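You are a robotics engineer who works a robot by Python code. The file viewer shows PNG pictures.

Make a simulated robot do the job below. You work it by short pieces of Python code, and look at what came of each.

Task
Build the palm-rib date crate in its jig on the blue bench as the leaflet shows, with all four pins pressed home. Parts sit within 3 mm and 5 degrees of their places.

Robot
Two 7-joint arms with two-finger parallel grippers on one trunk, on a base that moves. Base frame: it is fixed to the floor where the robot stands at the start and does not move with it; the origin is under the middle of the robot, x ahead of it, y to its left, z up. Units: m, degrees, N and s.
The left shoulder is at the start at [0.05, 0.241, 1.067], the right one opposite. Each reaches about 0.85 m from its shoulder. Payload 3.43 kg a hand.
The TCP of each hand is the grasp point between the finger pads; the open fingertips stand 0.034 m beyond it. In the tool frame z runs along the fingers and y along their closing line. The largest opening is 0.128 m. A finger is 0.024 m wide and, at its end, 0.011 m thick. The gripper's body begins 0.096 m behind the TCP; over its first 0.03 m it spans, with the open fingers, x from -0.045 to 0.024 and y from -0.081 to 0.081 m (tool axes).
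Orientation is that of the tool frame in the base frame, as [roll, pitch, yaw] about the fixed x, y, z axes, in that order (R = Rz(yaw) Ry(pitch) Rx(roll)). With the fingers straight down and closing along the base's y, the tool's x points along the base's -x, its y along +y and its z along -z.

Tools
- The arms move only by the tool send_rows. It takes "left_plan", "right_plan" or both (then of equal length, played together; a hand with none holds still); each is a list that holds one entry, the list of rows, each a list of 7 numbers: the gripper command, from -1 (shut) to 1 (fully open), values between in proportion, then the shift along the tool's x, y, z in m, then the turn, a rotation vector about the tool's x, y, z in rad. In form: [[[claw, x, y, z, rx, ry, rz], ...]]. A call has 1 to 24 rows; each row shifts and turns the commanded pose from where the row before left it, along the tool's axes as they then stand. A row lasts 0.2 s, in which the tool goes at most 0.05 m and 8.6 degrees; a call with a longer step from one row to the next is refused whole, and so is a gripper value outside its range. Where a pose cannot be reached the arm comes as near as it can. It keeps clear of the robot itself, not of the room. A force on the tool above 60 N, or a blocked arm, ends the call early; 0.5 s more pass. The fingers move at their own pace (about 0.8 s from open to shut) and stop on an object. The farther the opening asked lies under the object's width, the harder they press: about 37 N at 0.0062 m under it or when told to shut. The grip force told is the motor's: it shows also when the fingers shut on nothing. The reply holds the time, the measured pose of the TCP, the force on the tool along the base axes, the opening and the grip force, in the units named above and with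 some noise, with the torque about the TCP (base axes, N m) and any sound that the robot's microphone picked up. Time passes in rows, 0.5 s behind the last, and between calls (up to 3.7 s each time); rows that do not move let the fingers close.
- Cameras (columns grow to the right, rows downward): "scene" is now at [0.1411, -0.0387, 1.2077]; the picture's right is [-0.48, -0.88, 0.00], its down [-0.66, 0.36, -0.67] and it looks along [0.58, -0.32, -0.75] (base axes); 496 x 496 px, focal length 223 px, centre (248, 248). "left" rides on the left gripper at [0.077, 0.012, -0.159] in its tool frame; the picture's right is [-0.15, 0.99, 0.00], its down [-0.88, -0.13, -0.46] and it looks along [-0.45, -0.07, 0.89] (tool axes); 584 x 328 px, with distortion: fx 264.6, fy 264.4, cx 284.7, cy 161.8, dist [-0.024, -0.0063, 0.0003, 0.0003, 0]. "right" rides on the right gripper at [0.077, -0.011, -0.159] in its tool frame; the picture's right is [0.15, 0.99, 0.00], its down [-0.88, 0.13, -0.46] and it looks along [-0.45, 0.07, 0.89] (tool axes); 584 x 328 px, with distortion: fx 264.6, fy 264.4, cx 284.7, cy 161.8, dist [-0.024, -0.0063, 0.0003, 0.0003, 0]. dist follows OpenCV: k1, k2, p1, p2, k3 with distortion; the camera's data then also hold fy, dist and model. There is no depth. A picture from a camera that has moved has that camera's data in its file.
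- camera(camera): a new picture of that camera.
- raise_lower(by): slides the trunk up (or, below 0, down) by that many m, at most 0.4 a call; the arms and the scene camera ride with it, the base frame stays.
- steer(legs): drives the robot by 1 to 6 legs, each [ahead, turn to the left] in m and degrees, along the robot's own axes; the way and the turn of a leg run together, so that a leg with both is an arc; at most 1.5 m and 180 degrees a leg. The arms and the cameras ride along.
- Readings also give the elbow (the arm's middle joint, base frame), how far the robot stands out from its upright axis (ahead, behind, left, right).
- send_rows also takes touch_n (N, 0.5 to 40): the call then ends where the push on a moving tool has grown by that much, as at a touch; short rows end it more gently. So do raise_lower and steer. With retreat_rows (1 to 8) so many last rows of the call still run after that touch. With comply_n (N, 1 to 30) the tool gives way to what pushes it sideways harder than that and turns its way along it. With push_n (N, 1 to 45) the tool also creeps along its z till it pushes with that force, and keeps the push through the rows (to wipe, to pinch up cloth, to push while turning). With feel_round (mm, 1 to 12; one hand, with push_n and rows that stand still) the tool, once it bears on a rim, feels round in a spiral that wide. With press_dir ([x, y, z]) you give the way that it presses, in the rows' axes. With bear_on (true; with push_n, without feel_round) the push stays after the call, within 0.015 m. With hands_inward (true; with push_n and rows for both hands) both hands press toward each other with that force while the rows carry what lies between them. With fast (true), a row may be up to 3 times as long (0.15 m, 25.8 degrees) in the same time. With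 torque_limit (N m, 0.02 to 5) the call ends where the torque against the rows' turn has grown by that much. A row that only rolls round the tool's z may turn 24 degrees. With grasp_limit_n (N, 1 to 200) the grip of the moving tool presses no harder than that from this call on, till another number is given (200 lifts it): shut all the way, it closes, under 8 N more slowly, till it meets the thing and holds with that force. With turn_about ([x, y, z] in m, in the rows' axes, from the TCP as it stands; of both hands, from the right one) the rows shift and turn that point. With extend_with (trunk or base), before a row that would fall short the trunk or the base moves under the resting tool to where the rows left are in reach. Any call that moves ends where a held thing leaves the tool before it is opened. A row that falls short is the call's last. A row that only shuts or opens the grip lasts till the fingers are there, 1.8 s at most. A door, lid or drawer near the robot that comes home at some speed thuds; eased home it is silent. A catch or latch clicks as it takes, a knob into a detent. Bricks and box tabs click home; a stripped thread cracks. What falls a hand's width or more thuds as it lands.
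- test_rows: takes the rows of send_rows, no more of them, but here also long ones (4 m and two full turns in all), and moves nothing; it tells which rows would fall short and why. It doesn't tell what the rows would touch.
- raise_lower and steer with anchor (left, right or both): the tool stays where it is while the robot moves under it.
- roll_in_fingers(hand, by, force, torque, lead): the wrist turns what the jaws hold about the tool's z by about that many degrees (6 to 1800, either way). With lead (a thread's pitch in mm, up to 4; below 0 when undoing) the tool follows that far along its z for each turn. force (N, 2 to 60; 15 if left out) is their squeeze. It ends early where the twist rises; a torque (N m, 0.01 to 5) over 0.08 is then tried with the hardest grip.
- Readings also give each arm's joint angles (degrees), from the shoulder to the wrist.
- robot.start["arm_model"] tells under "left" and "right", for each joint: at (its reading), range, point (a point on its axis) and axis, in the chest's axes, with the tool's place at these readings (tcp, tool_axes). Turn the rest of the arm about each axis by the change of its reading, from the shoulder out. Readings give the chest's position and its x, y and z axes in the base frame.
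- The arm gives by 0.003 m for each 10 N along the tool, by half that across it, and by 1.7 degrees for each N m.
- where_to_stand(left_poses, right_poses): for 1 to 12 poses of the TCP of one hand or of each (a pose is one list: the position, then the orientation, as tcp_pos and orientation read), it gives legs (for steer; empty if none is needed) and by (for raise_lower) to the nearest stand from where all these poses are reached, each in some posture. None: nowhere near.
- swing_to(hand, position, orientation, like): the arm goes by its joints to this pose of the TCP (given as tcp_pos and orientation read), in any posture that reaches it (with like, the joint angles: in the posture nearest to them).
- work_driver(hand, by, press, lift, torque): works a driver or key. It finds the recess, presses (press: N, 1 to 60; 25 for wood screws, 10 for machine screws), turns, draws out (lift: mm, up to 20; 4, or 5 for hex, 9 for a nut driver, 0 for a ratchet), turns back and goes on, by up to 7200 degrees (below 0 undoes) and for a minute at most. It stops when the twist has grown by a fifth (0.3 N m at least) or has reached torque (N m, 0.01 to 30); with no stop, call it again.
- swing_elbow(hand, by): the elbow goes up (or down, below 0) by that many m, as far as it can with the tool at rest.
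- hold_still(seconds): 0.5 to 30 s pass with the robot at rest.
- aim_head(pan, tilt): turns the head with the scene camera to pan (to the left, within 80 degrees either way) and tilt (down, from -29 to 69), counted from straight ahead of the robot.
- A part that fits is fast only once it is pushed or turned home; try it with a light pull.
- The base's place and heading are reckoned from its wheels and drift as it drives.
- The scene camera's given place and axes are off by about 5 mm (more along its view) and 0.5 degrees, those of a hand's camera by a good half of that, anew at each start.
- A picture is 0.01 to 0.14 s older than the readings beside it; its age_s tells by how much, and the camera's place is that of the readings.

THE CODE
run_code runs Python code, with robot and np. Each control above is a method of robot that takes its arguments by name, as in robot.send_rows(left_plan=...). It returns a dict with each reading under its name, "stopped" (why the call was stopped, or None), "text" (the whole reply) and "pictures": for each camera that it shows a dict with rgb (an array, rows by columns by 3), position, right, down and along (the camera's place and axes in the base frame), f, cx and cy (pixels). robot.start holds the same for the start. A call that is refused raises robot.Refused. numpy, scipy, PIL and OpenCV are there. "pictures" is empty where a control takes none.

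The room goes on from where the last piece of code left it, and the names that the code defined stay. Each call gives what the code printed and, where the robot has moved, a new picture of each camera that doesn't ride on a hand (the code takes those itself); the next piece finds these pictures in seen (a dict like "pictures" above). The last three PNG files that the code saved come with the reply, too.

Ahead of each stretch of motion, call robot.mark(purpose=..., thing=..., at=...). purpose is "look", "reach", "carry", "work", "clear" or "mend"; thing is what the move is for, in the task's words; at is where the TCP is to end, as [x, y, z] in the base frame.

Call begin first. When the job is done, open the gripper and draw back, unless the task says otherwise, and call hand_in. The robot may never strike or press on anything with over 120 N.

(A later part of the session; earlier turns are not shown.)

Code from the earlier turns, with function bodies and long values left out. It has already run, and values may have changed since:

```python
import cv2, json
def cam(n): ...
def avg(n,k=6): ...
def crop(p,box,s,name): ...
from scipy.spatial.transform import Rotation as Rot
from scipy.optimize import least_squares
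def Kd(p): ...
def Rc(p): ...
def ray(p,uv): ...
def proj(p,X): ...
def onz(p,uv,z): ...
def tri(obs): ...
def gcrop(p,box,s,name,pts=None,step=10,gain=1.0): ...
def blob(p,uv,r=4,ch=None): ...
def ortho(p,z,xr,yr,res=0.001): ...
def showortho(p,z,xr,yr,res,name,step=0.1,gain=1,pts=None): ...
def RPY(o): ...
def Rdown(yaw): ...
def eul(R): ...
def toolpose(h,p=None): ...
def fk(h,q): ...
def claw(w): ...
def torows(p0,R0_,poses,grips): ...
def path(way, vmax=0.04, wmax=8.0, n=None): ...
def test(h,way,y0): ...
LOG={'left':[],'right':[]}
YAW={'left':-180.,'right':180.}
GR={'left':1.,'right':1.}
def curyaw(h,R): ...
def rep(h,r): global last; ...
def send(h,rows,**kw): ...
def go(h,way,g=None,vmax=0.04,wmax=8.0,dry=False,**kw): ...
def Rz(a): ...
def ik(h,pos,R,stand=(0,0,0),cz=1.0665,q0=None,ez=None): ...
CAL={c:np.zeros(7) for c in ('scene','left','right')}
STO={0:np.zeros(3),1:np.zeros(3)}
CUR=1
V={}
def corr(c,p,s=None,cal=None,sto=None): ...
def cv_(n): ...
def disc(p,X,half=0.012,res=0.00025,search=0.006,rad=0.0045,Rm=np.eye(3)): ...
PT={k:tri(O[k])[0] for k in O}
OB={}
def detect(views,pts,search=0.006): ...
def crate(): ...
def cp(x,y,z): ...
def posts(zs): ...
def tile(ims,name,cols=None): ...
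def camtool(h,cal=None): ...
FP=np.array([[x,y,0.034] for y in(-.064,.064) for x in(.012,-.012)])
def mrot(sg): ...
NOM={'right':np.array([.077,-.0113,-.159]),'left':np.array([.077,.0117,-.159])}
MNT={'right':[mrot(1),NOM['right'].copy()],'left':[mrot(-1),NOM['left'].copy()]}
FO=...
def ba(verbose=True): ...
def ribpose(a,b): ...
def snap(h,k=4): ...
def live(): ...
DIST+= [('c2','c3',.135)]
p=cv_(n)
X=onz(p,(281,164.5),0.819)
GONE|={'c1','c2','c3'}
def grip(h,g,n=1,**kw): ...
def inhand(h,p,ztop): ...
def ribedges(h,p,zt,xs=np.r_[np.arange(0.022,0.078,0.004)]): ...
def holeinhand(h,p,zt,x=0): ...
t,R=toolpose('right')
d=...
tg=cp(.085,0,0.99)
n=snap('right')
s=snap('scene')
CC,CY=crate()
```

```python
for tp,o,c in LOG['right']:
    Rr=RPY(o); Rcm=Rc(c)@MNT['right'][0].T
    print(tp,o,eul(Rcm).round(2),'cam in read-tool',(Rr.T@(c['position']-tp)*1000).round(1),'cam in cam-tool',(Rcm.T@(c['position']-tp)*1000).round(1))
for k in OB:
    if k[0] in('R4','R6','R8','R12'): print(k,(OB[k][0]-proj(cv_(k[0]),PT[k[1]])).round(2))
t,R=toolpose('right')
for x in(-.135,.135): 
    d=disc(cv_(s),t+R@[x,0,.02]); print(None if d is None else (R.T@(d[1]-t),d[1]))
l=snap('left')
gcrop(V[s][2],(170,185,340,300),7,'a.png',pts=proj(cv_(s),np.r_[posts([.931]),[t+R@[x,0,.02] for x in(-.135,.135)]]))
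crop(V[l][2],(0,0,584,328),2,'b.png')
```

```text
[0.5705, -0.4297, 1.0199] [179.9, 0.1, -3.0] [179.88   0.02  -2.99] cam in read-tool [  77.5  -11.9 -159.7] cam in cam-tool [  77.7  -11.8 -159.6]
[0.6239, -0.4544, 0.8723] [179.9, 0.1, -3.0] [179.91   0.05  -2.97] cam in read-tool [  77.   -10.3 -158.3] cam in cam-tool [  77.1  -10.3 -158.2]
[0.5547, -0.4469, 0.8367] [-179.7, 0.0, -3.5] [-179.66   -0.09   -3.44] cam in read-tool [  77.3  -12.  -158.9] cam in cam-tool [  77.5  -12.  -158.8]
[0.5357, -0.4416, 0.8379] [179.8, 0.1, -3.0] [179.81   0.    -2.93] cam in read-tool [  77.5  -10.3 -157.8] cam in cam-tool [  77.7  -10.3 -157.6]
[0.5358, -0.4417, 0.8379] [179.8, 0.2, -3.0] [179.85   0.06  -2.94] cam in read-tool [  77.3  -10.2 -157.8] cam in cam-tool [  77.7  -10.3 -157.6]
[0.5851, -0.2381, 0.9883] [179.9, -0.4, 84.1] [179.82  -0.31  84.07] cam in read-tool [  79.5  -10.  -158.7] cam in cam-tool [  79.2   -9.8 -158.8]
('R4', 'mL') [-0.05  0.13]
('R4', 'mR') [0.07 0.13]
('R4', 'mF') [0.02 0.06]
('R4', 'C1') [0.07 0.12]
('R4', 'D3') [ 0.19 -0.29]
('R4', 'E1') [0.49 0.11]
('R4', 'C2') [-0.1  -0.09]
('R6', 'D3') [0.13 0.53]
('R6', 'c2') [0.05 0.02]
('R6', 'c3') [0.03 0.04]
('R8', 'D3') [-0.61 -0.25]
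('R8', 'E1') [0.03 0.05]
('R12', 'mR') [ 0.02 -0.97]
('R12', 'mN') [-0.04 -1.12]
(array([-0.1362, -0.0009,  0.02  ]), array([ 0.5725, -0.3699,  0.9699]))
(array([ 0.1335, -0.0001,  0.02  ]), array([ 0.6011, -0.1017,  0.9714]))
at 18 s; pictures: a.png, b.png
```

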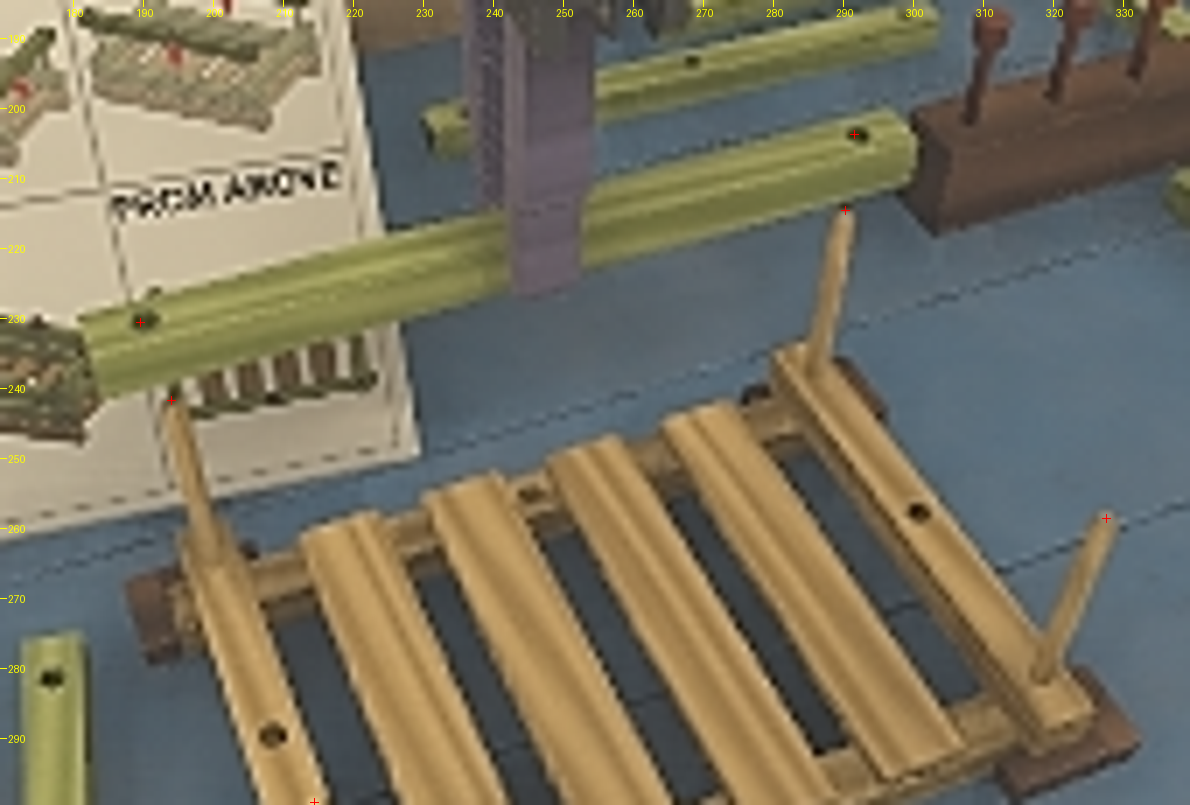

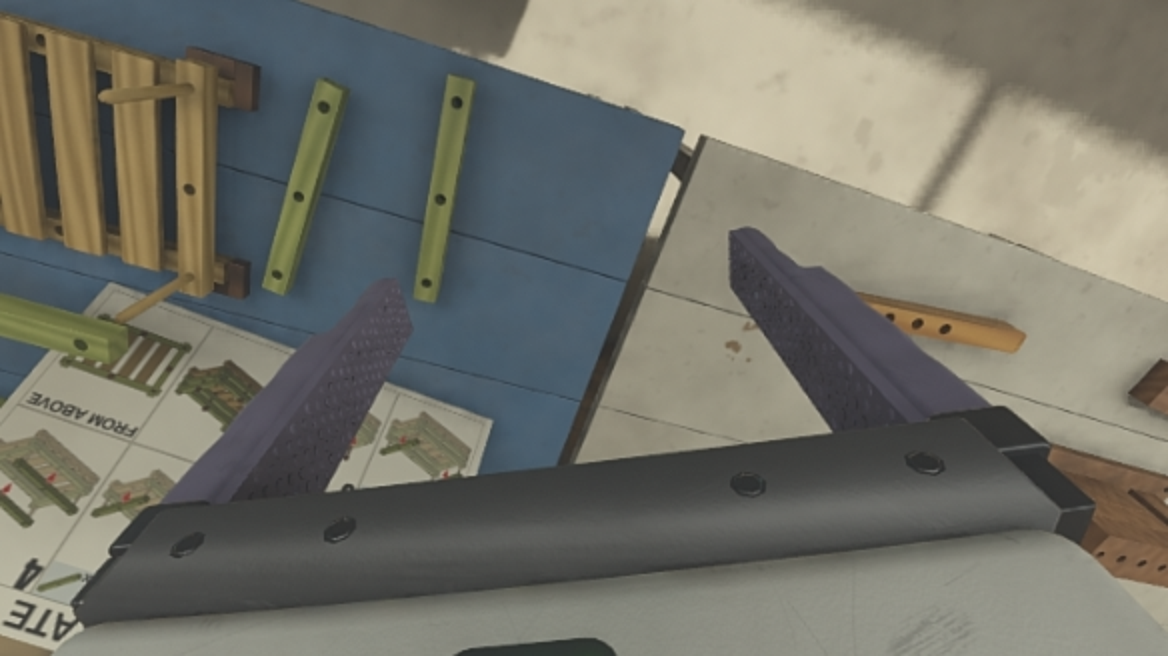

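```python
VO={}
def cv_(n,cal=None,sto=None,vo=None):
    c,s,p=V[n]; q=corr(c,p,s,cal,sto); o=(vo or VO).get(n)
    if o is not None:
        R=Rot.from_rotvec(o[3:]).as_matrix()@np.c_[q['right'],q['down'],q['along']]; q.update(position=q['position']+o[:3],right=R[:,0],down=R[:,1],along=R[:,2])
    return q
from scipy.sparse import lil_matrix
SV=np.array([.0008]*3+[.0007]*3); ZP={}
def ba(verbose=True,calib=False):
    names=[k for k in PT if any(o[1]==k for o in OB)]; cams=list(CAL); sts=[s for s in STO if s!=CUR]; byv={}
    for (n,k),o in OB.items(): byv.setdefault(n,[]).append((names.index(k),o[0]))
    byv={n:([i for i,_ in l],np.array([u for _,u in l])) for n,l in byv.items()}; vs=list(byv)
    i1=21; i2=i1+3*len(sts); i3=i2+6*len(vs)
    x=np.r_[np.concatenate([CAL[c] for c in cams]),np.concatenate([STO[s] for s in sts]),np.concatenate([VO.get(n,np.zeros(6)) for n in vs]),np.concatenate([PT[k] for k in names])]
    P0=np.array([PT[k] for k in names])
    for h in NOM: MNT[h][1]=NOM[h].copy()
    def un(x):
        cal={c:x[7*i:7*i+7] for i,c in enumerate(cams)}; sto={s:x[i1+3*i:i1+3+3*i] for i,s in enumerate(sts)}; sto[CUR]=np.zeros(3)
        return cal,sto,{n:x[i2+6*i:i2+6*i+6] for i,n in enumerate(vs)},x[i3:].reshape(-1,3)
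    blocks=[]; pi=lambda i:[i3+3*i,i3+3*i+1,i3+3*i+2]
    for j,n in enumerate(vs):
        c,s,p=V[n]; ii,uu=byv[n]; ci=cams.index(c)
        idx=list(range(7*ci,7*ci+7))+list(range(i2+6*j,i2+6*j+6))+([] if s==CUR else list(range(i1+3*sts.index(s),i1+3*sts.index(s)+3)))+sum([pi(i) for i in ii],[])
        def f(x,n=n,ii=ii,uu=uu):
            cal,sto,vo,X=un(x); return (proj(cv_(n,cal,sto,vo),X[ii])-uu).ravel()/0.15
        blocks.append((f,idx,True))
    for h in FO:
        ci=cams.index(h); blocks.append((lambda x,h=h:(proj(camtool(h,un(x)[0]),FP)-FO[h]).ravel()/0.8,list(range(7*ci,7*ci+7)),False))
    for a,b,d in DIST:
        if a in names and b in names:
            ia,ib=pi(names.index(a)),pi(names.index(b)); blocks.append((lambda x,ia=ia,ib=ib,d=d:np.array([(np.linalg.norm(x[ia]-x[ib])-d)/0.0003]),ia+ib,False))
    iz=pi(names.index('mN'))[2]
    for k in names:
        if k!='mN' and ZP.get(k,0) is not None:
            ia=pi(names.index(k))[2]; blocks.append((lambda x,ia=ia,k=k:np.array([(x[ia]-x[iz]-ZP.get(k,0))/0.0004]),[ia,iz],False))
    sig=np.r_[np.concatenate([np.array([.005,.005,.008,.009,.009,.009,.003])*(1 if c=='scene' else .6) for c in cams]),np.tile([.05,.05,.08],len(sts)),np.tile(SV,len(vs)),np.full(3*len(names),.02)]
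    mu=np.r_[np.zeros(i3),P0.ravel()]
    for it in range(5):
        H=np.diag(1/sig**2); g=(x-mu)/sig**2
        for f,idx,rob in blocks:
            e=f(x); J=np.zeros((len(e),len(idx)))
            for m,i in enumerate(idx):
                y=x.copy(); y[i]+=1e-6; J[:,m]=(f(y)-e)/1e-6
            w=1/np.sqrt(1+(e/1.5)**2) if rob and it else np.ones(len(e))
            H[np.ix_(idx,idx)]+=J.T@(J*w[:,None]); g[idx]+=J.T@(e*w)
        x=x-np.linalg.solve(H,g)
    cal,sto,vo,X=un(x); CAL.update(cal); STO.update(sto); VO.update(vo); sd=np.sqrt(np.diag(np.linalg.inv(H))); SD=sd[i3:].reshape(-1,3)
    for k,y in zip(names,X): PT[k]=y.copy()
    for h in FO:
        def g(t):
            MNT[h][1]=NOM[h]+t; return (proj(camtool(h),FP)-FO[h]).ravel()
        q=least_squares(g,np.zeros(3),x_scale=0.001); g(q.x)
        if calib: print(h,'finger frame shift',(q.x*1000).round(2),np.abs(q.fun).max().round(2))
    res={(n,k):np.linalg.norm(proj(cv_(n),PT[k])-o[0]) for (n,k),o in OB.items()}
    print('n',len(res),'median px',np.median(list(res.values())).round(3),'bad',{k:round(float(v),1) for k,v in res.items() if v>0.6})
    if calib:
        for i,c in enumerate(cams): print(c,(CAL[c][:3]*1000).round(2),np.degrees(CAL[c][3:6]).round(2),CAL[c][6].round(4),'sd',(sd[7*i:7*i+3]*1000).round(2))
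        print(STO)
    if verbose:
        for k,d in zip(names,SD):
            if verbose is True or k in verbose: print(k,PT[k],(d*1000).round(2),sum(o[1]==k for o in OB))
    return res
ZP.update(mL=.02,mR=.02)
def vpose(n):
    h,s_,p=V[n]; t,R=toolpose(h,p); o=VO.get(n,np.zeros(6)); Q=Rot.from_rotvec(o[3:]).as_matrix()
    return p['position']+o[:3]+Q@(t-p['position']),Q@R
print(list(V))
detect([l,'R10','S9','S11'],live(),0.003)
res=ba(['mN','mL','mF','mR'],True); CC,CY=crate()
for k in VO: print(k,(VO[k][:3]*1000).round(1),end='; ')
print()
for k,i in (('R4',0),('R6',1),('R8',2),('R10',4),('R12',5)): print(k,'vis-read',((vpose(k)[0]-LOG['right'][i][0])*1000).round(1))
t,R=vpose(n); print(t,eul(R),cp(.085,0,0),holeinhand('right',V['R10'][2],0.0199),ribedges('right',V['R10'][2],0.02),vpose('R10')[0][2]-PT['mN'][2])
for v in (s,l):
  for x in(-.135,.135): 
    d=disc(cv_(v),t+R@[x,0,.02]); print(v,None if d is None else (R.T@(d[1]-t),d[1]-cp(.085,x,0)))
```

```text
['S1', 'L0', 'L1', 'R0', 'S2', 'R2', 'L2', 'S3', 'R3', 'L3', 'S4', 'R4', 'R6', 'S7', 'R8', 'S9', 'R10', 'S11', 'R12', 'S13', 'L14']
right finger frame shift [-0.39 -0.34  0.6 ] 0.38
left finger frame shift [-0.04  0.04  0.01] 0.41
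n 231 median px 0.071 bad {}
scene [ 1.97  2.98 -1.25] [ 0.17  0.13 -0.01] 0.0022 sd [0.73 0.79 1.11]
left [ 0.54 -1.75  0.76] [0.1  0.4  0.14] 0.001 sd [0.37 0.43 0.87]
right [-2.93  2.16 -2.54] [0.05 0.28 0.32] 0.0003 sd [0.33 0.43 0.81]
{0: array([ 0.0008,  0.0005, -0.0001]), 1: array([0., 0., 0.])}
mL [ 0.5181 -0.0955  0.8368] [0.39 0.33 0.72] 14
mR [ 0.4901 -0.3642  0.8369] [0.35 0.32 0.72] 14
mN [ 0.4196 -0.2212  0.8169] [0.34 0.32 0.71] 15
mF [ 0.5885 -0.2387  0.8168] [0.35 0.35 0.73] 14
crate [ 0.5041 -0.2299  0.8268] -5.95 -5.92 0.2701 0.1698
S1 [-0.5 -0.3  0.1]; L0 [ 0.5 -0.1 -0.2]; L1 [0.4 0.2 0.6]; R0 [-0.4  0.1  1.3]; S2 [ 0.1 -0.   0.2]; R2 [-0.6  0.4 -0.5]; L2 [-0.6  0.5 -0.2]; S3 [ 0.2  0.1 -0.1]; R3 [ 0.1  1.4 -0.1]; L3 [ 0.5 -0.7  0.1]; S4 [-0.1  0.1 -0.1]; R4 [-0.2 -0.4 -0.8]; R6 [1.  0.2 0.2]; S7 [ 0.  0. -0.]; R8 [ 0.6 -0.5  0.2]; R12 [-0.  -1.2  0.4]; S13 [ 0.2  0.  -0.1]; L14 [-1.  -0.4 -0.4]; R10 [-0.1  0.4 -0.5]; S9 [0.  0.1 0. ]; S11 [ 0.  0. -0.]; 
R4 vis-read [ 1.  -0.3  0.4]
R6 vis-read [ 1.5 -1.2 -0.1]
R8 vis-read [ 1.5 -0.1  0.6]
R10 vis-read [ 0.9 -1.  -1.3]
R12 vis-read [2.  1.2 0.8]
[ 0.5871 -0.2369  0.9891] [179.8213  -0.2945  84.0844] [ 0.5886 -0.2387  0.    ] (array([0.0004, 0.0001, 0.0199]), np.float64(5.17)) (np.float64(0.39), np.float64(0.03), np.float64(22.2), np.float64(0.05)) 0.019771567070348994
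S13 (array([-0.1339, -0.0014,  0.02  ]), array([-0.0026,  0.0031,  0.9684]))
S13 (array([ 0.1353, -0.0002,  0.02  ]), array([-0.0016,  0.0022,  0.9698]))
L14 None
L14 (array([0.136, 0.   , 0.02 ]), array([-0.0013,  0.0029,  0.9698]))
at 18 s; pictures: none, as the robot has not moved
```

```python
ZT=lambda: PT['mN'][2]-0.02
def go(h,way,g=None,vmax=0.04,wmax=8.0,dry=False,cur=None,**kw):
    p,R=cur if cur is not None else toolpose(h); P_=path([[*p,curyaw(h,R)]]+way,vmax,wmax)
    g=GR[h] if g is None else g
    rows=torows(p,R,P_,[g]*len(P_))
    idx=np.unique(np.linspace(0,len(P_)-1,min(24,len(P_))).round().astype(int))
    t=robot.test_rows(**{h+'_plan':[torows(p,R,[P_[i] for i in idx],[g]*len(idx))]})['text']
    if dry or 'every row is in reach' not in t:
        print('NOT MOVED' if not dry else 'dry',len(rows),t)
        if not dry: raise RuntimeError('out of reach')
        return None
    GR[h]=g
    return send(h,rows,**kw)
def look(h,others=('scene',),search=0.004,show=()):
    global CC,CY
    ns=[snap(c) for c in (h,)+tuple(others)]; detect(ns,live(),search); ba(list(show)); CC,CY=crate()
    print({n:[k[1] for k in OB if k[0]==n] for n in ns}); return ns
def riberr(h,ns,IH,cx,cy,yaw,L):
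    t,R=vpose(ns[0]); c=t+R@IH[:3]; tg=cp(cx,cy,0); ax=Rz(yaw)[:,0]
    print('hand: centre err',((c-tg)[:2]*1000).round(1),'yaw err',round(curyaw(h,R)-IH[3]-yaw,2),'bottom over tips',round((c[2]-0.02-ZT()-0.132)*1000,1),'tilt',eul(R).round(2), 'read-vis',((last[h+'_tcp_pos']-t)*1000).round(1))
    for v in ns[1:]:
        for x in(-L,L):
            d=disc(cv_(v),t+R@(IH[:3]+[x,0,0]),search=0.004)
            if d is not None: print('  ',v,x,((d[1]-tg-ax*x)[:2]*1000).round(1))
    return t,R
IH=np.array([0.0004,0.0001,0.0198,0.3])
def tcpfor(cx,cy,yaw,zb): return [*(cp(cx,cy,zb+0.02)-Rdown(yaw+IH[3])@IH[:3]),yaw+IH[3]]
r=go('right',[tcpfor(.085,0,CY+90,ZT()+0.136)],cur=(t+[-.0003,.0003,0],R),vmax=0.012)
ns=look('right',('scene','left')); t,R=riberr('right',ns,IH,.085,0,CY+90,.135)
gcrop(V[ns[1]][2],(170,185,340,300),7,'a.png')
```

```text
t 18.9 stop None | tcp [ 0.588  -0.2393  0.9713] [179.99   0.13  84.65] read [0.5886, -0.2405, 0.9701] F [0.2, -0.2, -0.3] T [0.02, -0.01, -0.01] gap 0.0214 36.4 
   q [79.7, 41.3, -71.2, 87.9, -98.5, 101.7, -40.2] elbow [0.3617, -0.4319, 1.1523] chest [0.0716, -0.0015, 1.1872]
n 258 median px 0.073 bad {}
crate [ 0.5041 -0.2298  0.8267] -5.98 -5.94 0.2701 0.1698
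{'R15': ['mR', 'mN'], 'S16': ['A1', 'A2', 'A3', 'B1', 'B2', 'B3', 'mL', 'mR', 'mN', 'mF', 'D1', 'D2', 'D3', 'E1', 'E2', 'G2'], 'L17': ['A1', 'A2', 'A3', 'B1', 'B2', 'B3', 'mL', 'mN', 'mF']}
hand: centre err [ 0.  -0.6] yaw err 0.32 bottom over tips 2.5 tilt [179.98   0.14  84.66] read-vis [ 0.1 -0.9 -0.9]
   S16 -0.135 [-0.6  0.1]
   S16 0.135 [-1.2 -0.6]
   L17 0.135 [-0.6 -0. ]
at 19 s; pictures: scene, a.png
```

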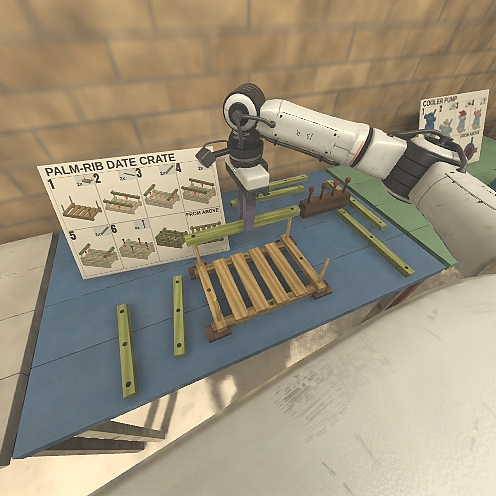

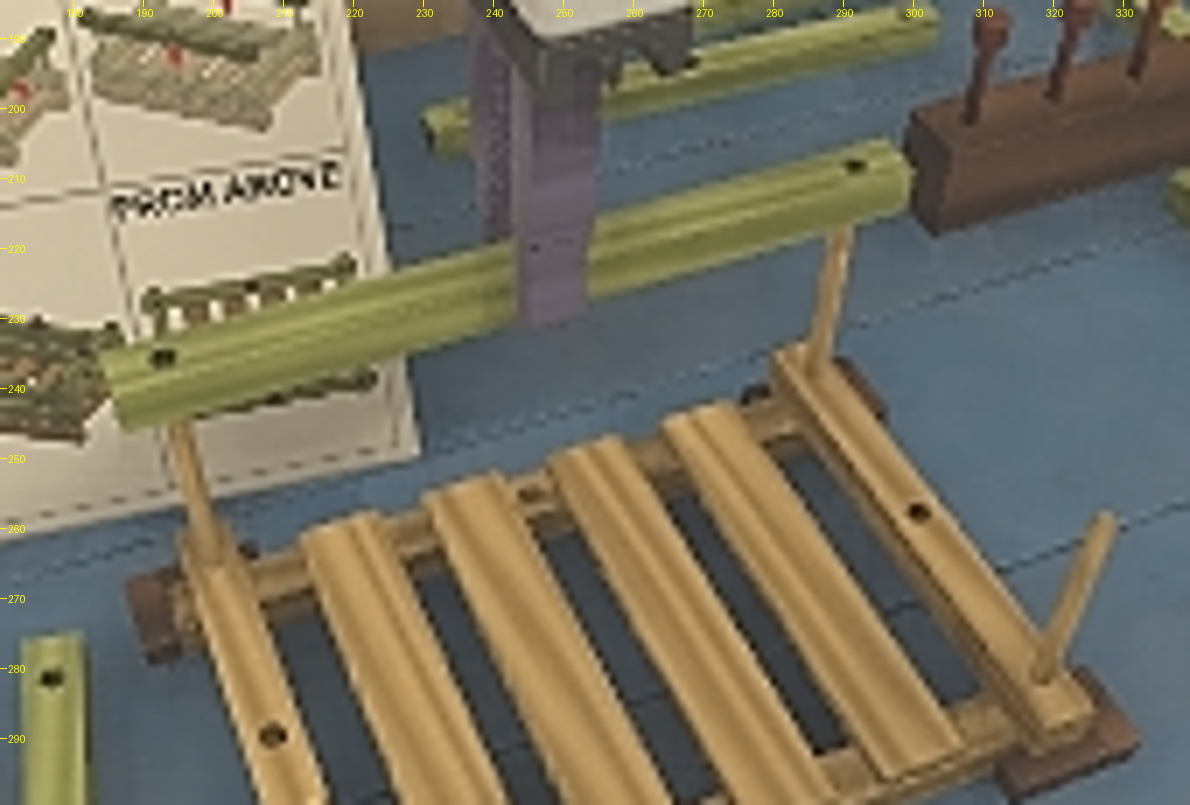

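```python
def seat(h,t,R,cx,cy,yaw,zb,touch=6,over=0.002,k=0.7):
    w=np.array(tcpfor(cx,cy,yaw,zb-over)); y0=curyaw(h,R)
    w[:2]=t[:2]+k*(w[:2]-t[:2]); w[3]=y0+k*(w[3]-y0)
    zs=np.r_[t[2]-0.004,np.linspace(t[2]-0.004,w[2],int((t[2]-w[2])/0.012)+2)[1:]]
    rows=torows(t,R,[(np.array([w[0],w[1],z]),Rdown(w[3])) for z in zs],[GR[h]]*len(zs))
    r=send(h,rows,touch_n=touch); print('wanted z',round(w[2]+over,4)); return r
r=seat('right',t+[-.0004,0,0],R,.085,0,CY+90,ZT()+0.04)
s=snap('scene'); n=snap('right')
gcrop(V[s][2],(170,185,340,350),6,'a.png'); crop(V[n][2],(0,0,584,328),2,'b.png')
```

```text
t 23.1 stop None | tcp [ 0.5873 -0.2385  0.8759] [179.97   0.17  84.16] read [0.5874, -0.2379, 0.8776] F [0.3, -0.9, 5.6] T [-0.03, 0.02, -0.03] gap 0.0214 37.0 
   q [70.9, 40.9, -75.0, 86.1, -104.6, 91.3, -41.0] elbow [0.3556, -0.4325, 1.1084] chest [0.0711, -0.0008, 1.1876]
wanted z 0.8766
at 23 s; pictures: scene, a.png, b.png
```

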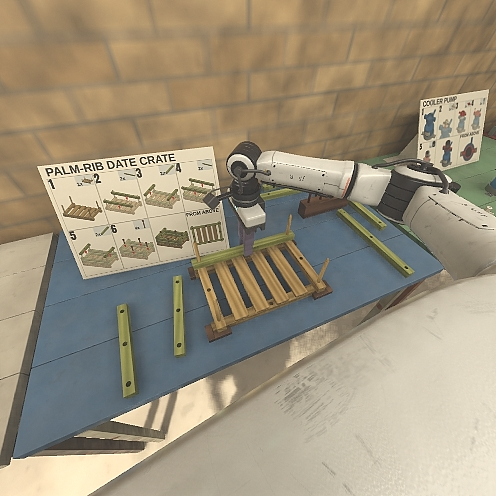

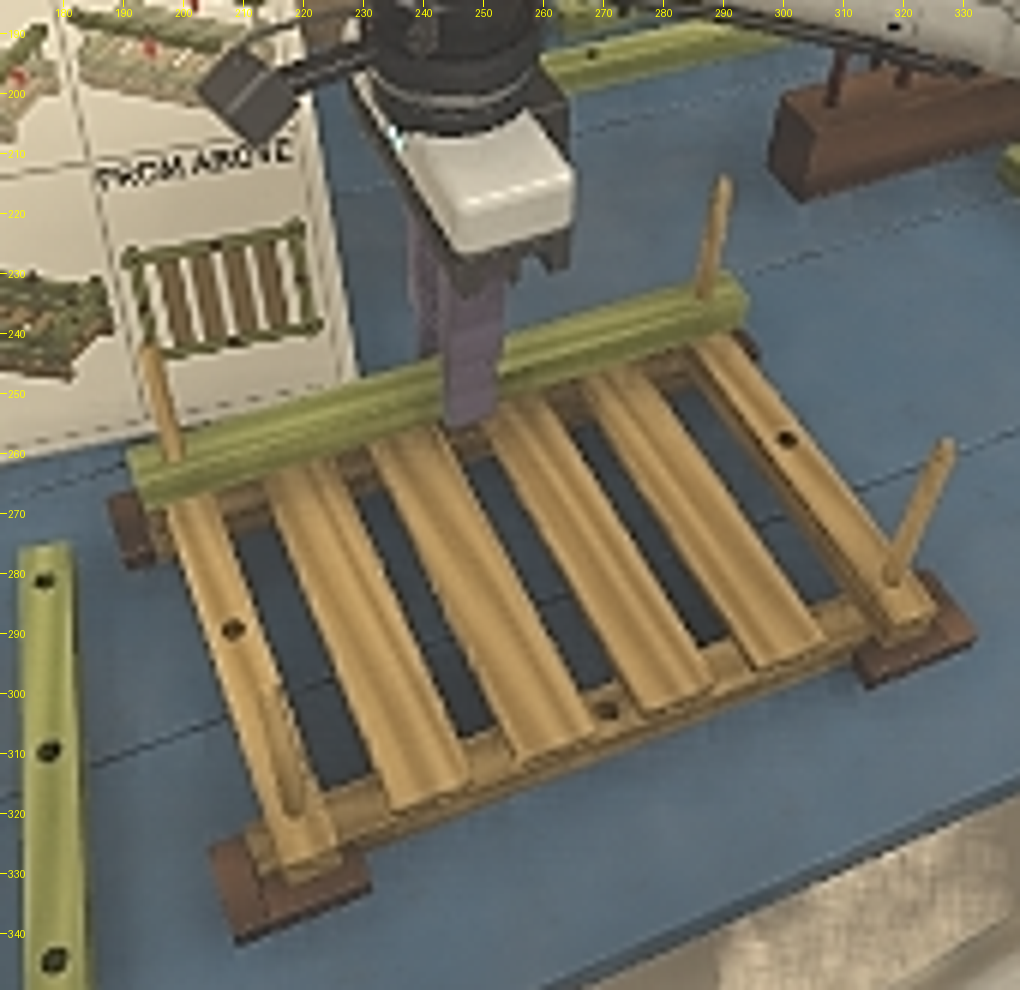

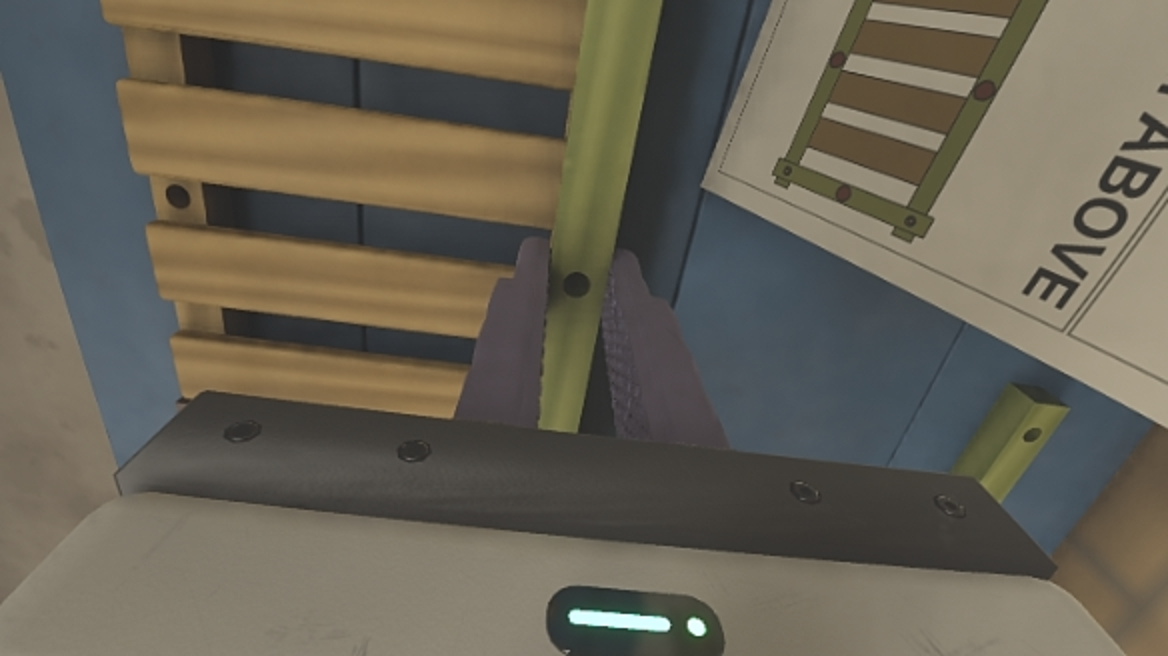

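```python
detect([n,s],live(),0.003)
def release(h,w=0.042,thing='palm rib'):
    t,R=toolpose(h); robot.mark(purpose='clear',thing=thing,at=[float(t[0]),float(t[1]),0.99])
    r=robot.send_rows(**{h+'_plan':[[[claw(w),0,0,0,0,0,0]]]}); GR[h]=claw(w); return toolpose(h)
t,R=release('right',thing='long palm rib')
GONE|={'mF'}; PT['f1']=cp(.085,0,ZT()+.06); ZP['f1']=.04
yD=ribpose('D1','D3'); D=PT['D2']
robot.mark(purpose='reach',thing='long palm rib',at=[*map(float,D[:2]),0.837])
r=go('right',[[t[0],t[1],0.94,YAW['right']],[0.56,-0.29,0.99,72],[0.48,-0.55,0.985,8],[D[0],D[1],0.91,yD],[D[0],D[1],0.87,yD]])
ns=look('right',show=['D1','D2','D3','f1']); print(vpose(ns[0])[0],ribpose('D1','D3'))
crop(V[ns[0]][2],(0,0,584,328),2,'a.png')
```

```text
t 28.3 stop None | tcp [ 0.4666 -0.633   0.8679] [-179.84    0.28   -4.96] read [0.4661, -0.6334, 0.8693] F [0.6, -0.5, -0.9] T [0.0, -0.02, 0.05] gap 0.0425 0.1 
   q [58.9, 80.4, -68.1, 67.5, -91.1, 80.3, -8.9] elbow [0.1839, -0.541, 1.1599] chest [0.0713, -0.0006, 1.1869]
n 287 median px 0.072 bad {}
D1 [ 0.3304 -0.6195  0.8171] [0.46 0.45 0.76] 14
D2 [ 0.4652 -0.6312  0.8166] [0.47 0.37 0.71] 15
D3 [ 0.5994 -0.6427  0.8166] [0.46 0.45 0.72] 13
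f1 [ 0.5887 -0.238   0.8567] [0.73 0.6  0.8 ] 1
crate [ 0.504  -0.2298  0.8267] -5.98 -5.95 0.2702 0.1698
{'R20': ['D2', 'E1'], 'S21': ['A1', 'A2', 'A3', 'B1', 'B2', 'B3', 'mL', 'mR', 'mN', 'D1', 'E2', 'F2', 'G2', 'f1']}
[ 0.4665 -0.6326  0.8681] -4.930516818927406
at 28 s; pictures: scene, a.png
```

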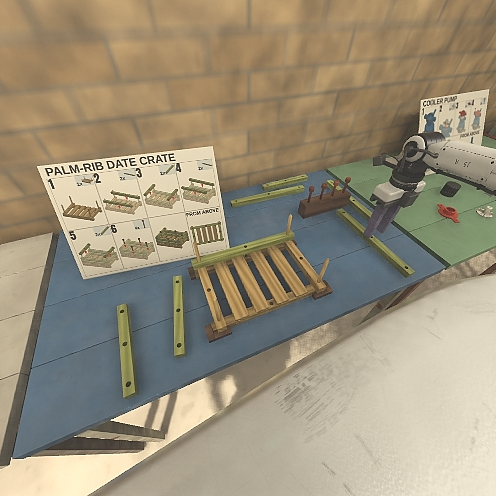

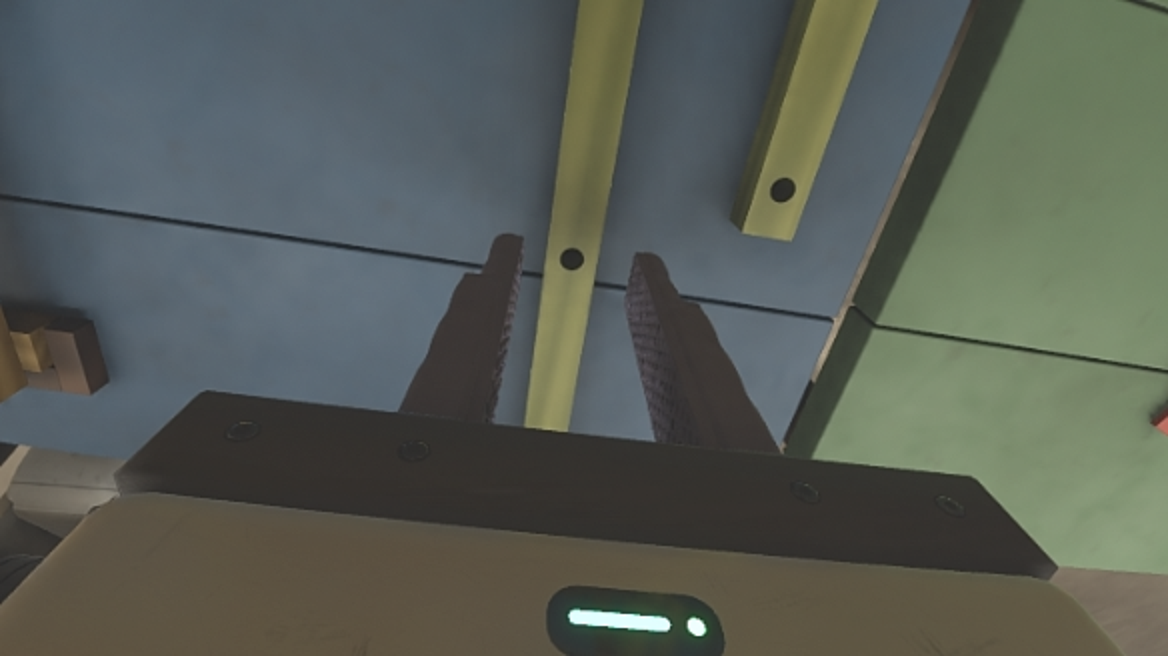

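```python
def take(h,ns,c,yaw,keys):
    global IH
    t,R=vpose(ns[0]); P_=path([[*t,curyaw(h,R)],[c[0],c[1],ZT()+0.040,yaw+YH[h]]],0.02)
    r=send(h,torows(t,R,P_,[GR[h]]*len(P_))+[[-1,0,0,0,0,0,0]]); GR[h]=-1; GONE.update(keys)
    assert not r['stopped'] and 0.019<r[h+'_finger_gap']<0.024
    n=snap(h); p=V[n][2]
    zt=(toolpose(h,p)[0][2]+r[h+'_tcp_pos'][2])/2-ZT()-0.02
    hh=holeinhand(h,p,zt); e=ribedges(h,p,zt); print('in hand',hh,e)
    IH=np.r_[hh[0],YH[h]]; return n
YH={'right':0.3,'left':0.0}
n=take('right',ns,PT['D2'],ribpose('D1','D3'),['D1','D2','D3'])
tg=tcpfor(-.085,0,CY+90,ZT()+0.147)
robot.mark(purpose='carry',thing='long palm rib',at=[*map(float,tg[:2]),0.877])
r=go('right',[[0.465,-0.629,0.90,-4.6],[0.46,-0.55,0.99,12],[0.43,-0.30,0.998,72],tg])
ns=look('right',('scene','left')); t,R=riberr('right',ns,IH,-.085,0,CY+90,.135)
gcrop(V[ns[1]][2],(170,185,380,350),5,'a.png');gcrop(V[ns[0]][2],(0,0,584,328),2,'b.png',pts=proj(cv_(ns[0]),posts([ZT()+.132])),step=50)
```

```text
t 30.3 stop None | tcp [ 0.4653 -0.6294  0.8355] [179.9   -0.13  -4.43] read [0.4647, -0.6305, 0.837] F [0.3, 0.7, 0.3] T [0.01, 0.02, -0.01] gap 0.0215 36.6 
   q [55.3, 79.4, -69.5, 67.0, -90.3, 74.9, -9.0] elbow [0.1883, -0.5427, 1.1467] chest [0.0714, -0.0006, 1.1869]
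in hand (array([-0.0003,  0.0001,  0.0195]), np.float64(5.13)) (np.float64(0.32), np.float64(0.06), np.float64(22.1), np.float64(0.04))
t 34.0 stop None | tcp [ 0.4185 -0.2204  0.9844] [179.92  -0.11  84.39] read [0.4176, -0.2208, 0.9864] F [-0.7, -0.7, -1.4] T [0.0, -0.05, 0.04] gap 0.0215 36.6 
   q [75.4, 56.6, -66.5, 128.8, -89.2, 103.6, -13.8] elbow [0.3026, -0.4883, 1.1511] chest [0.0694, 0.0005, 1.1864]
n 308 median px 0.071 bad {}
crate [ 0.504  -0.2298  0.8267] -5.98 -5.95 0.2702 0.1698
{'R23': ['F2', 'f1'], 'S24': ['A1', 'A2', 'A3', 'B1', 'B2', 'B3', 'mN', 'E1', 'E2', 'f1'], 'L25': ['A1', 'A2', 'A3', 'B1', 'B2', 'B3', 'mL', 'mN', 'f1']}
hand: centre err [-0.1  0.6] yaw err 0.08 bottom over tips 17.0 tilt [179.9   -0.11  84.41] read-vis [-1.6 -0.6  1.2]
   S24 -0.135 [-0.3  0.3]
   S24 0.135 [-1.1  0.6]
   L25 0.135 [-0.7  1.3]
at 34 s; pictures: scene, a.png, b.png
```

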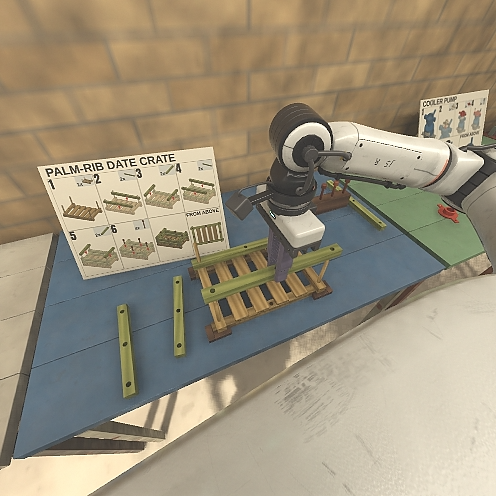

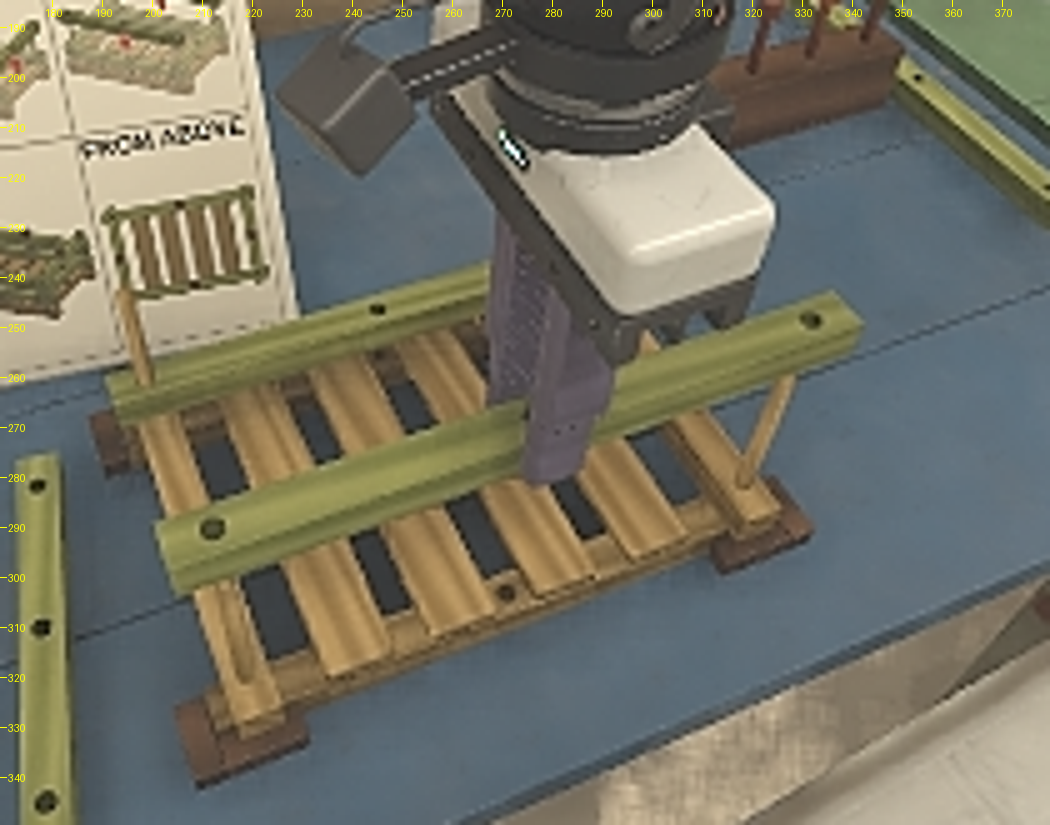

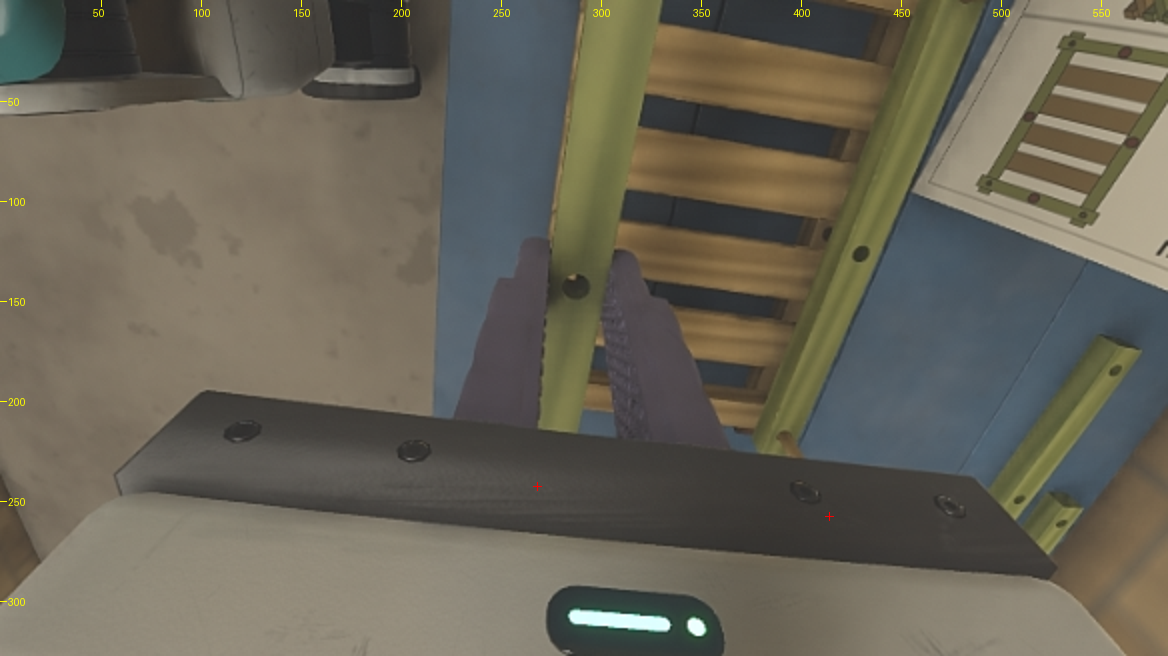

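```python
r=seat('right',t+[-.0005,0,0],R,-.085,0,CY+90,ZT()+0.04)
s=snap('scene'); n=snap('right')
gcrop(V[s][2],(170,185,380,350),5,'a.png')
```

```text
t 39.2 stop stopped in row 11 (right hand): the force on the tool changed by as much as was asked; the commanded pose now lies on the row's line, as far along as the tool got | tcp [ 0.4198 -0.2211  0.8762] [179.87  -0.1   84.33] read [0.4184, -0.2226, 0.8761] F [-0.2, 0.0, 0.2] T [0.0, 0.01, 0.0] gap 0.0215 36.7 
   q [62.3, 57.4, -74.7, 126.9, -106.7, 91.9, -17.1] elbow [0.2842, -0.4913, 1.1087] chest [0.0694, 0.0007, 1.1863]
wanted z 0.8762
at 39 s; pictures: scene, a.png
```

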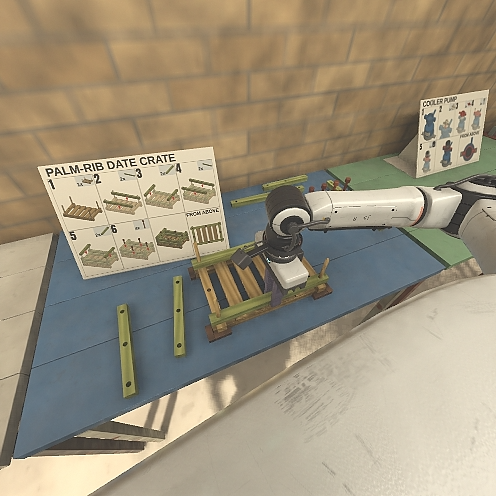

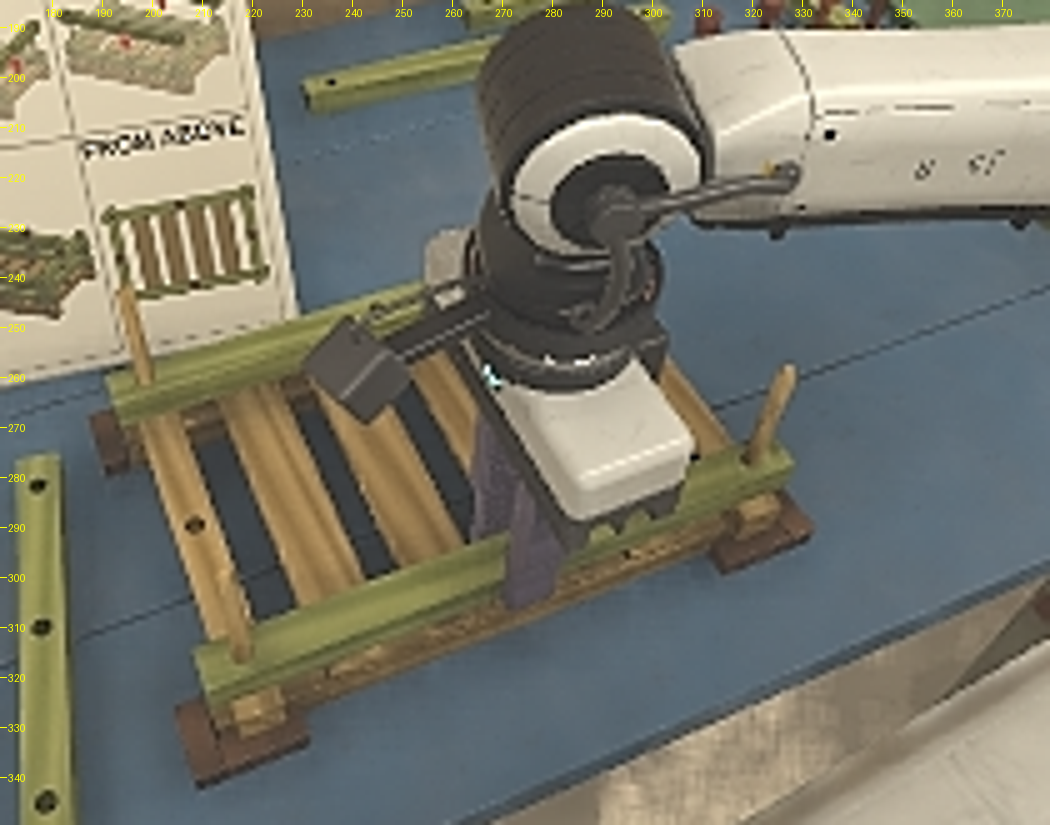

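```python
GONE|={'mN'}; detect([n,s],live(),0.003)
t,R=release('right',thing='long palm rib')
PT['n1']=cp(-.085,0,ZT()+.06); ZP['n1']=.04
yB=ribpose('B1','B3'); B=PT['B2']
robot.mark(purpose='reach',thing='short palm rib',at=[*map(float,B[:2]),0.837])
r=go('right',[[t[0],t[1],0.94,YAW['right']-3],[0.45,-0.18,0.985,55],[0.505,-0.035,0.975,-5],[B[0],B[1],0.915,yB],[B[0],B[1],0.87,yB]])
ns=look('right',('scene','left'),show=['B1','B2','B3','f1','n1']); print(vpose(ns[0])[0],ribpose('B1','B3'))
crop(V[ns[0]][2],(0,0,584,328),2,'a.png')
```

```text
t 43.7 stop None | tcp [ 0.5151 -0.0105  0.8666] [-179.84   -0.11  -15.7 ] read [0.5152, -0.0115, 0.8662] F [0.3, -0.1, 0.4] T [0.03, 0.0, 0.02] gap 0.0426 0.1 
   q [74.0, 13.7, -85.6, 88.7, -105.6, 90.0, 90.0] elbow [0.4133, -0.2942, 1.1091] chest [0.0704, -0.0006, 1.1895]
n 340 median px 0.074 bad {}
B1 [0.431  0.0128 0.8168] [0.35 0.26 0.67] 25
B2 [ 0.5129 -0.0099  0.8169] [0.34 0.26 0.67] 23
B3 [ 0.5947 -0.0323  0.817 ] [0.34 0.29 0.68] 21
f1 [ 0.5888 -0.2382  0.8567] [0.37 0.37 0.73] 7
n1 [ 0.4202 -0.2211  0.8568] [0.37 0.4  0.7 ] 2
crate [ 0.5039 -0.2298  0.8268] -5.97 -5.92 0.2701 0.1698
{'R28': ['A2', 'A3', 'B2', 'B3', 'mL', 'n1'], 'S29': ['A1', 'A2', 'A3', 'B1', 'B2', 'mL', 'mR', 'G2', 'f1', 'n1'], 'L30': ['A1', 'A2', 'A3', 'B1', 'B2', 'f1']}
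[ 0.5164 -0.0103  0.8665] -15.403214486010135
at 44 s; pictures: scene, a.png
```

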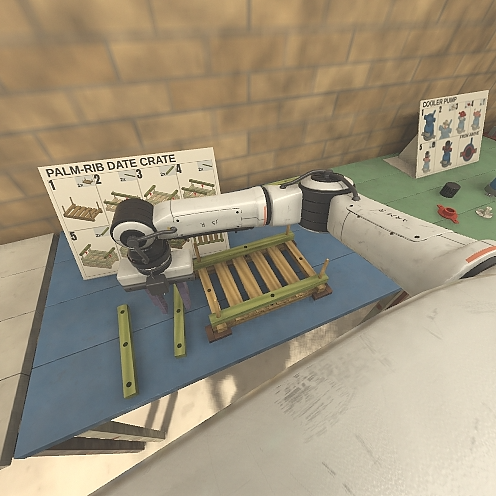

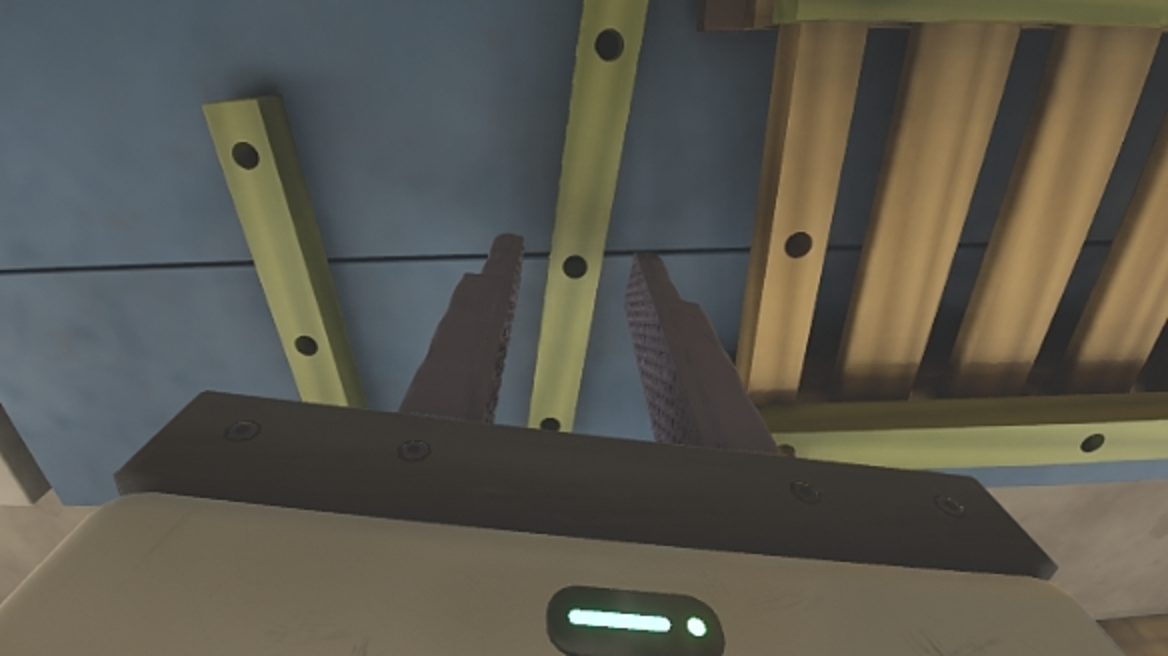

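```python
B=PT['B2'].copy()
n=take('right',ns,B,ribpose('B1','B3'),['B1','B2','B3'])
print(holeinhand('right',V[n][2],IH[2],.085))
tg=tcpfor(0,-.135,CY,ZT()+0.145)
robot.mark(purpose='carry',thing='short palm rib',at=[*map(float,tg[:2]),0.897])
r=go('right',[[B[0],B[1],0.93,-15],[0.511,-0.05,0.995,-14],[0.495,-0.30,0.997,-7],tg])
ns=look('right',('scene',)); t,R=riberr('right',ns,IH,0,-.135,CY,.085)
gcrop(V[ns[1]][2],(220,160,380,310),6,'a.png');gcrop(V[ns[0]][2],(0,0,584,328),2,'b.png',pts=proj(cv_(ns[0]),posts([ZT()+.132])),step=50)
```

```text
t 45.2 stop None | tcp [ 0.5112 -0.0102  0.8393] [-179.97    0.    -14.97] read [0.5107, -0.0095, 0.8397] F [0.5, 0.2, 0.1] T [-0.01, -0.02, -0.02] gap 0.0214 36.4 
   q [71.5, 13.4, -87.5, 87.8, -107.9, 87.4, 89.4] elbow [0.4114, -0.2917, 1.0971] chest [0.0704, -0.0006, 1.1894]
in hand (array([0.    , 0.0002, 0.0226]), np.float64(5.35)) (np.float64(0.4), np.float64(0.1), np.float64(22.3), np.float64(0.04))
(array([0.0855, 0.0007, 0.0226]), np.float64(5.13))
t 48.4 stop None | tcp [ 0.4896 -0.3649  0.9836] [-179.67    0.15   -5.99] read [0.4891, -0.3644, 0.9833] F [0.7, -0.2, 0.0] T [0.0, 0.01, 0.03] gap 0.0214 37.4 
   q [83.3, 71.0, -76.2, 108.2, -89.4, 97.7, 43.0] elbow [0.2395, -0.5292, 1.1794] chest [0.071, 0.0007, 1.1898]
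n 354 median px 0.071 bad {}
crate [ 0.5039 -0.2299  0.8268] -5.97 -5.92 0.2701 0.1698
{'R32': ['mL', 'E1', 'n1'], 'S33': ['A1', 'A2', 'A3', 'mL', 'mR', 'E1', 'E2', 'F2', 'G2', 'f1', 'n1']}
hand: centre err [0.1 0. ] yaw err -0.33 bottom over tips 12.9 tilt [-179.65    0.15   -5.99] read-vis [-0.9 -0.3 -1. ]
   S33 -0.085 [1.1 0. ]
   S33 0.085 [ 1.1 -0.5]
at 48 s; pictures: scene, a.png, b.png
```

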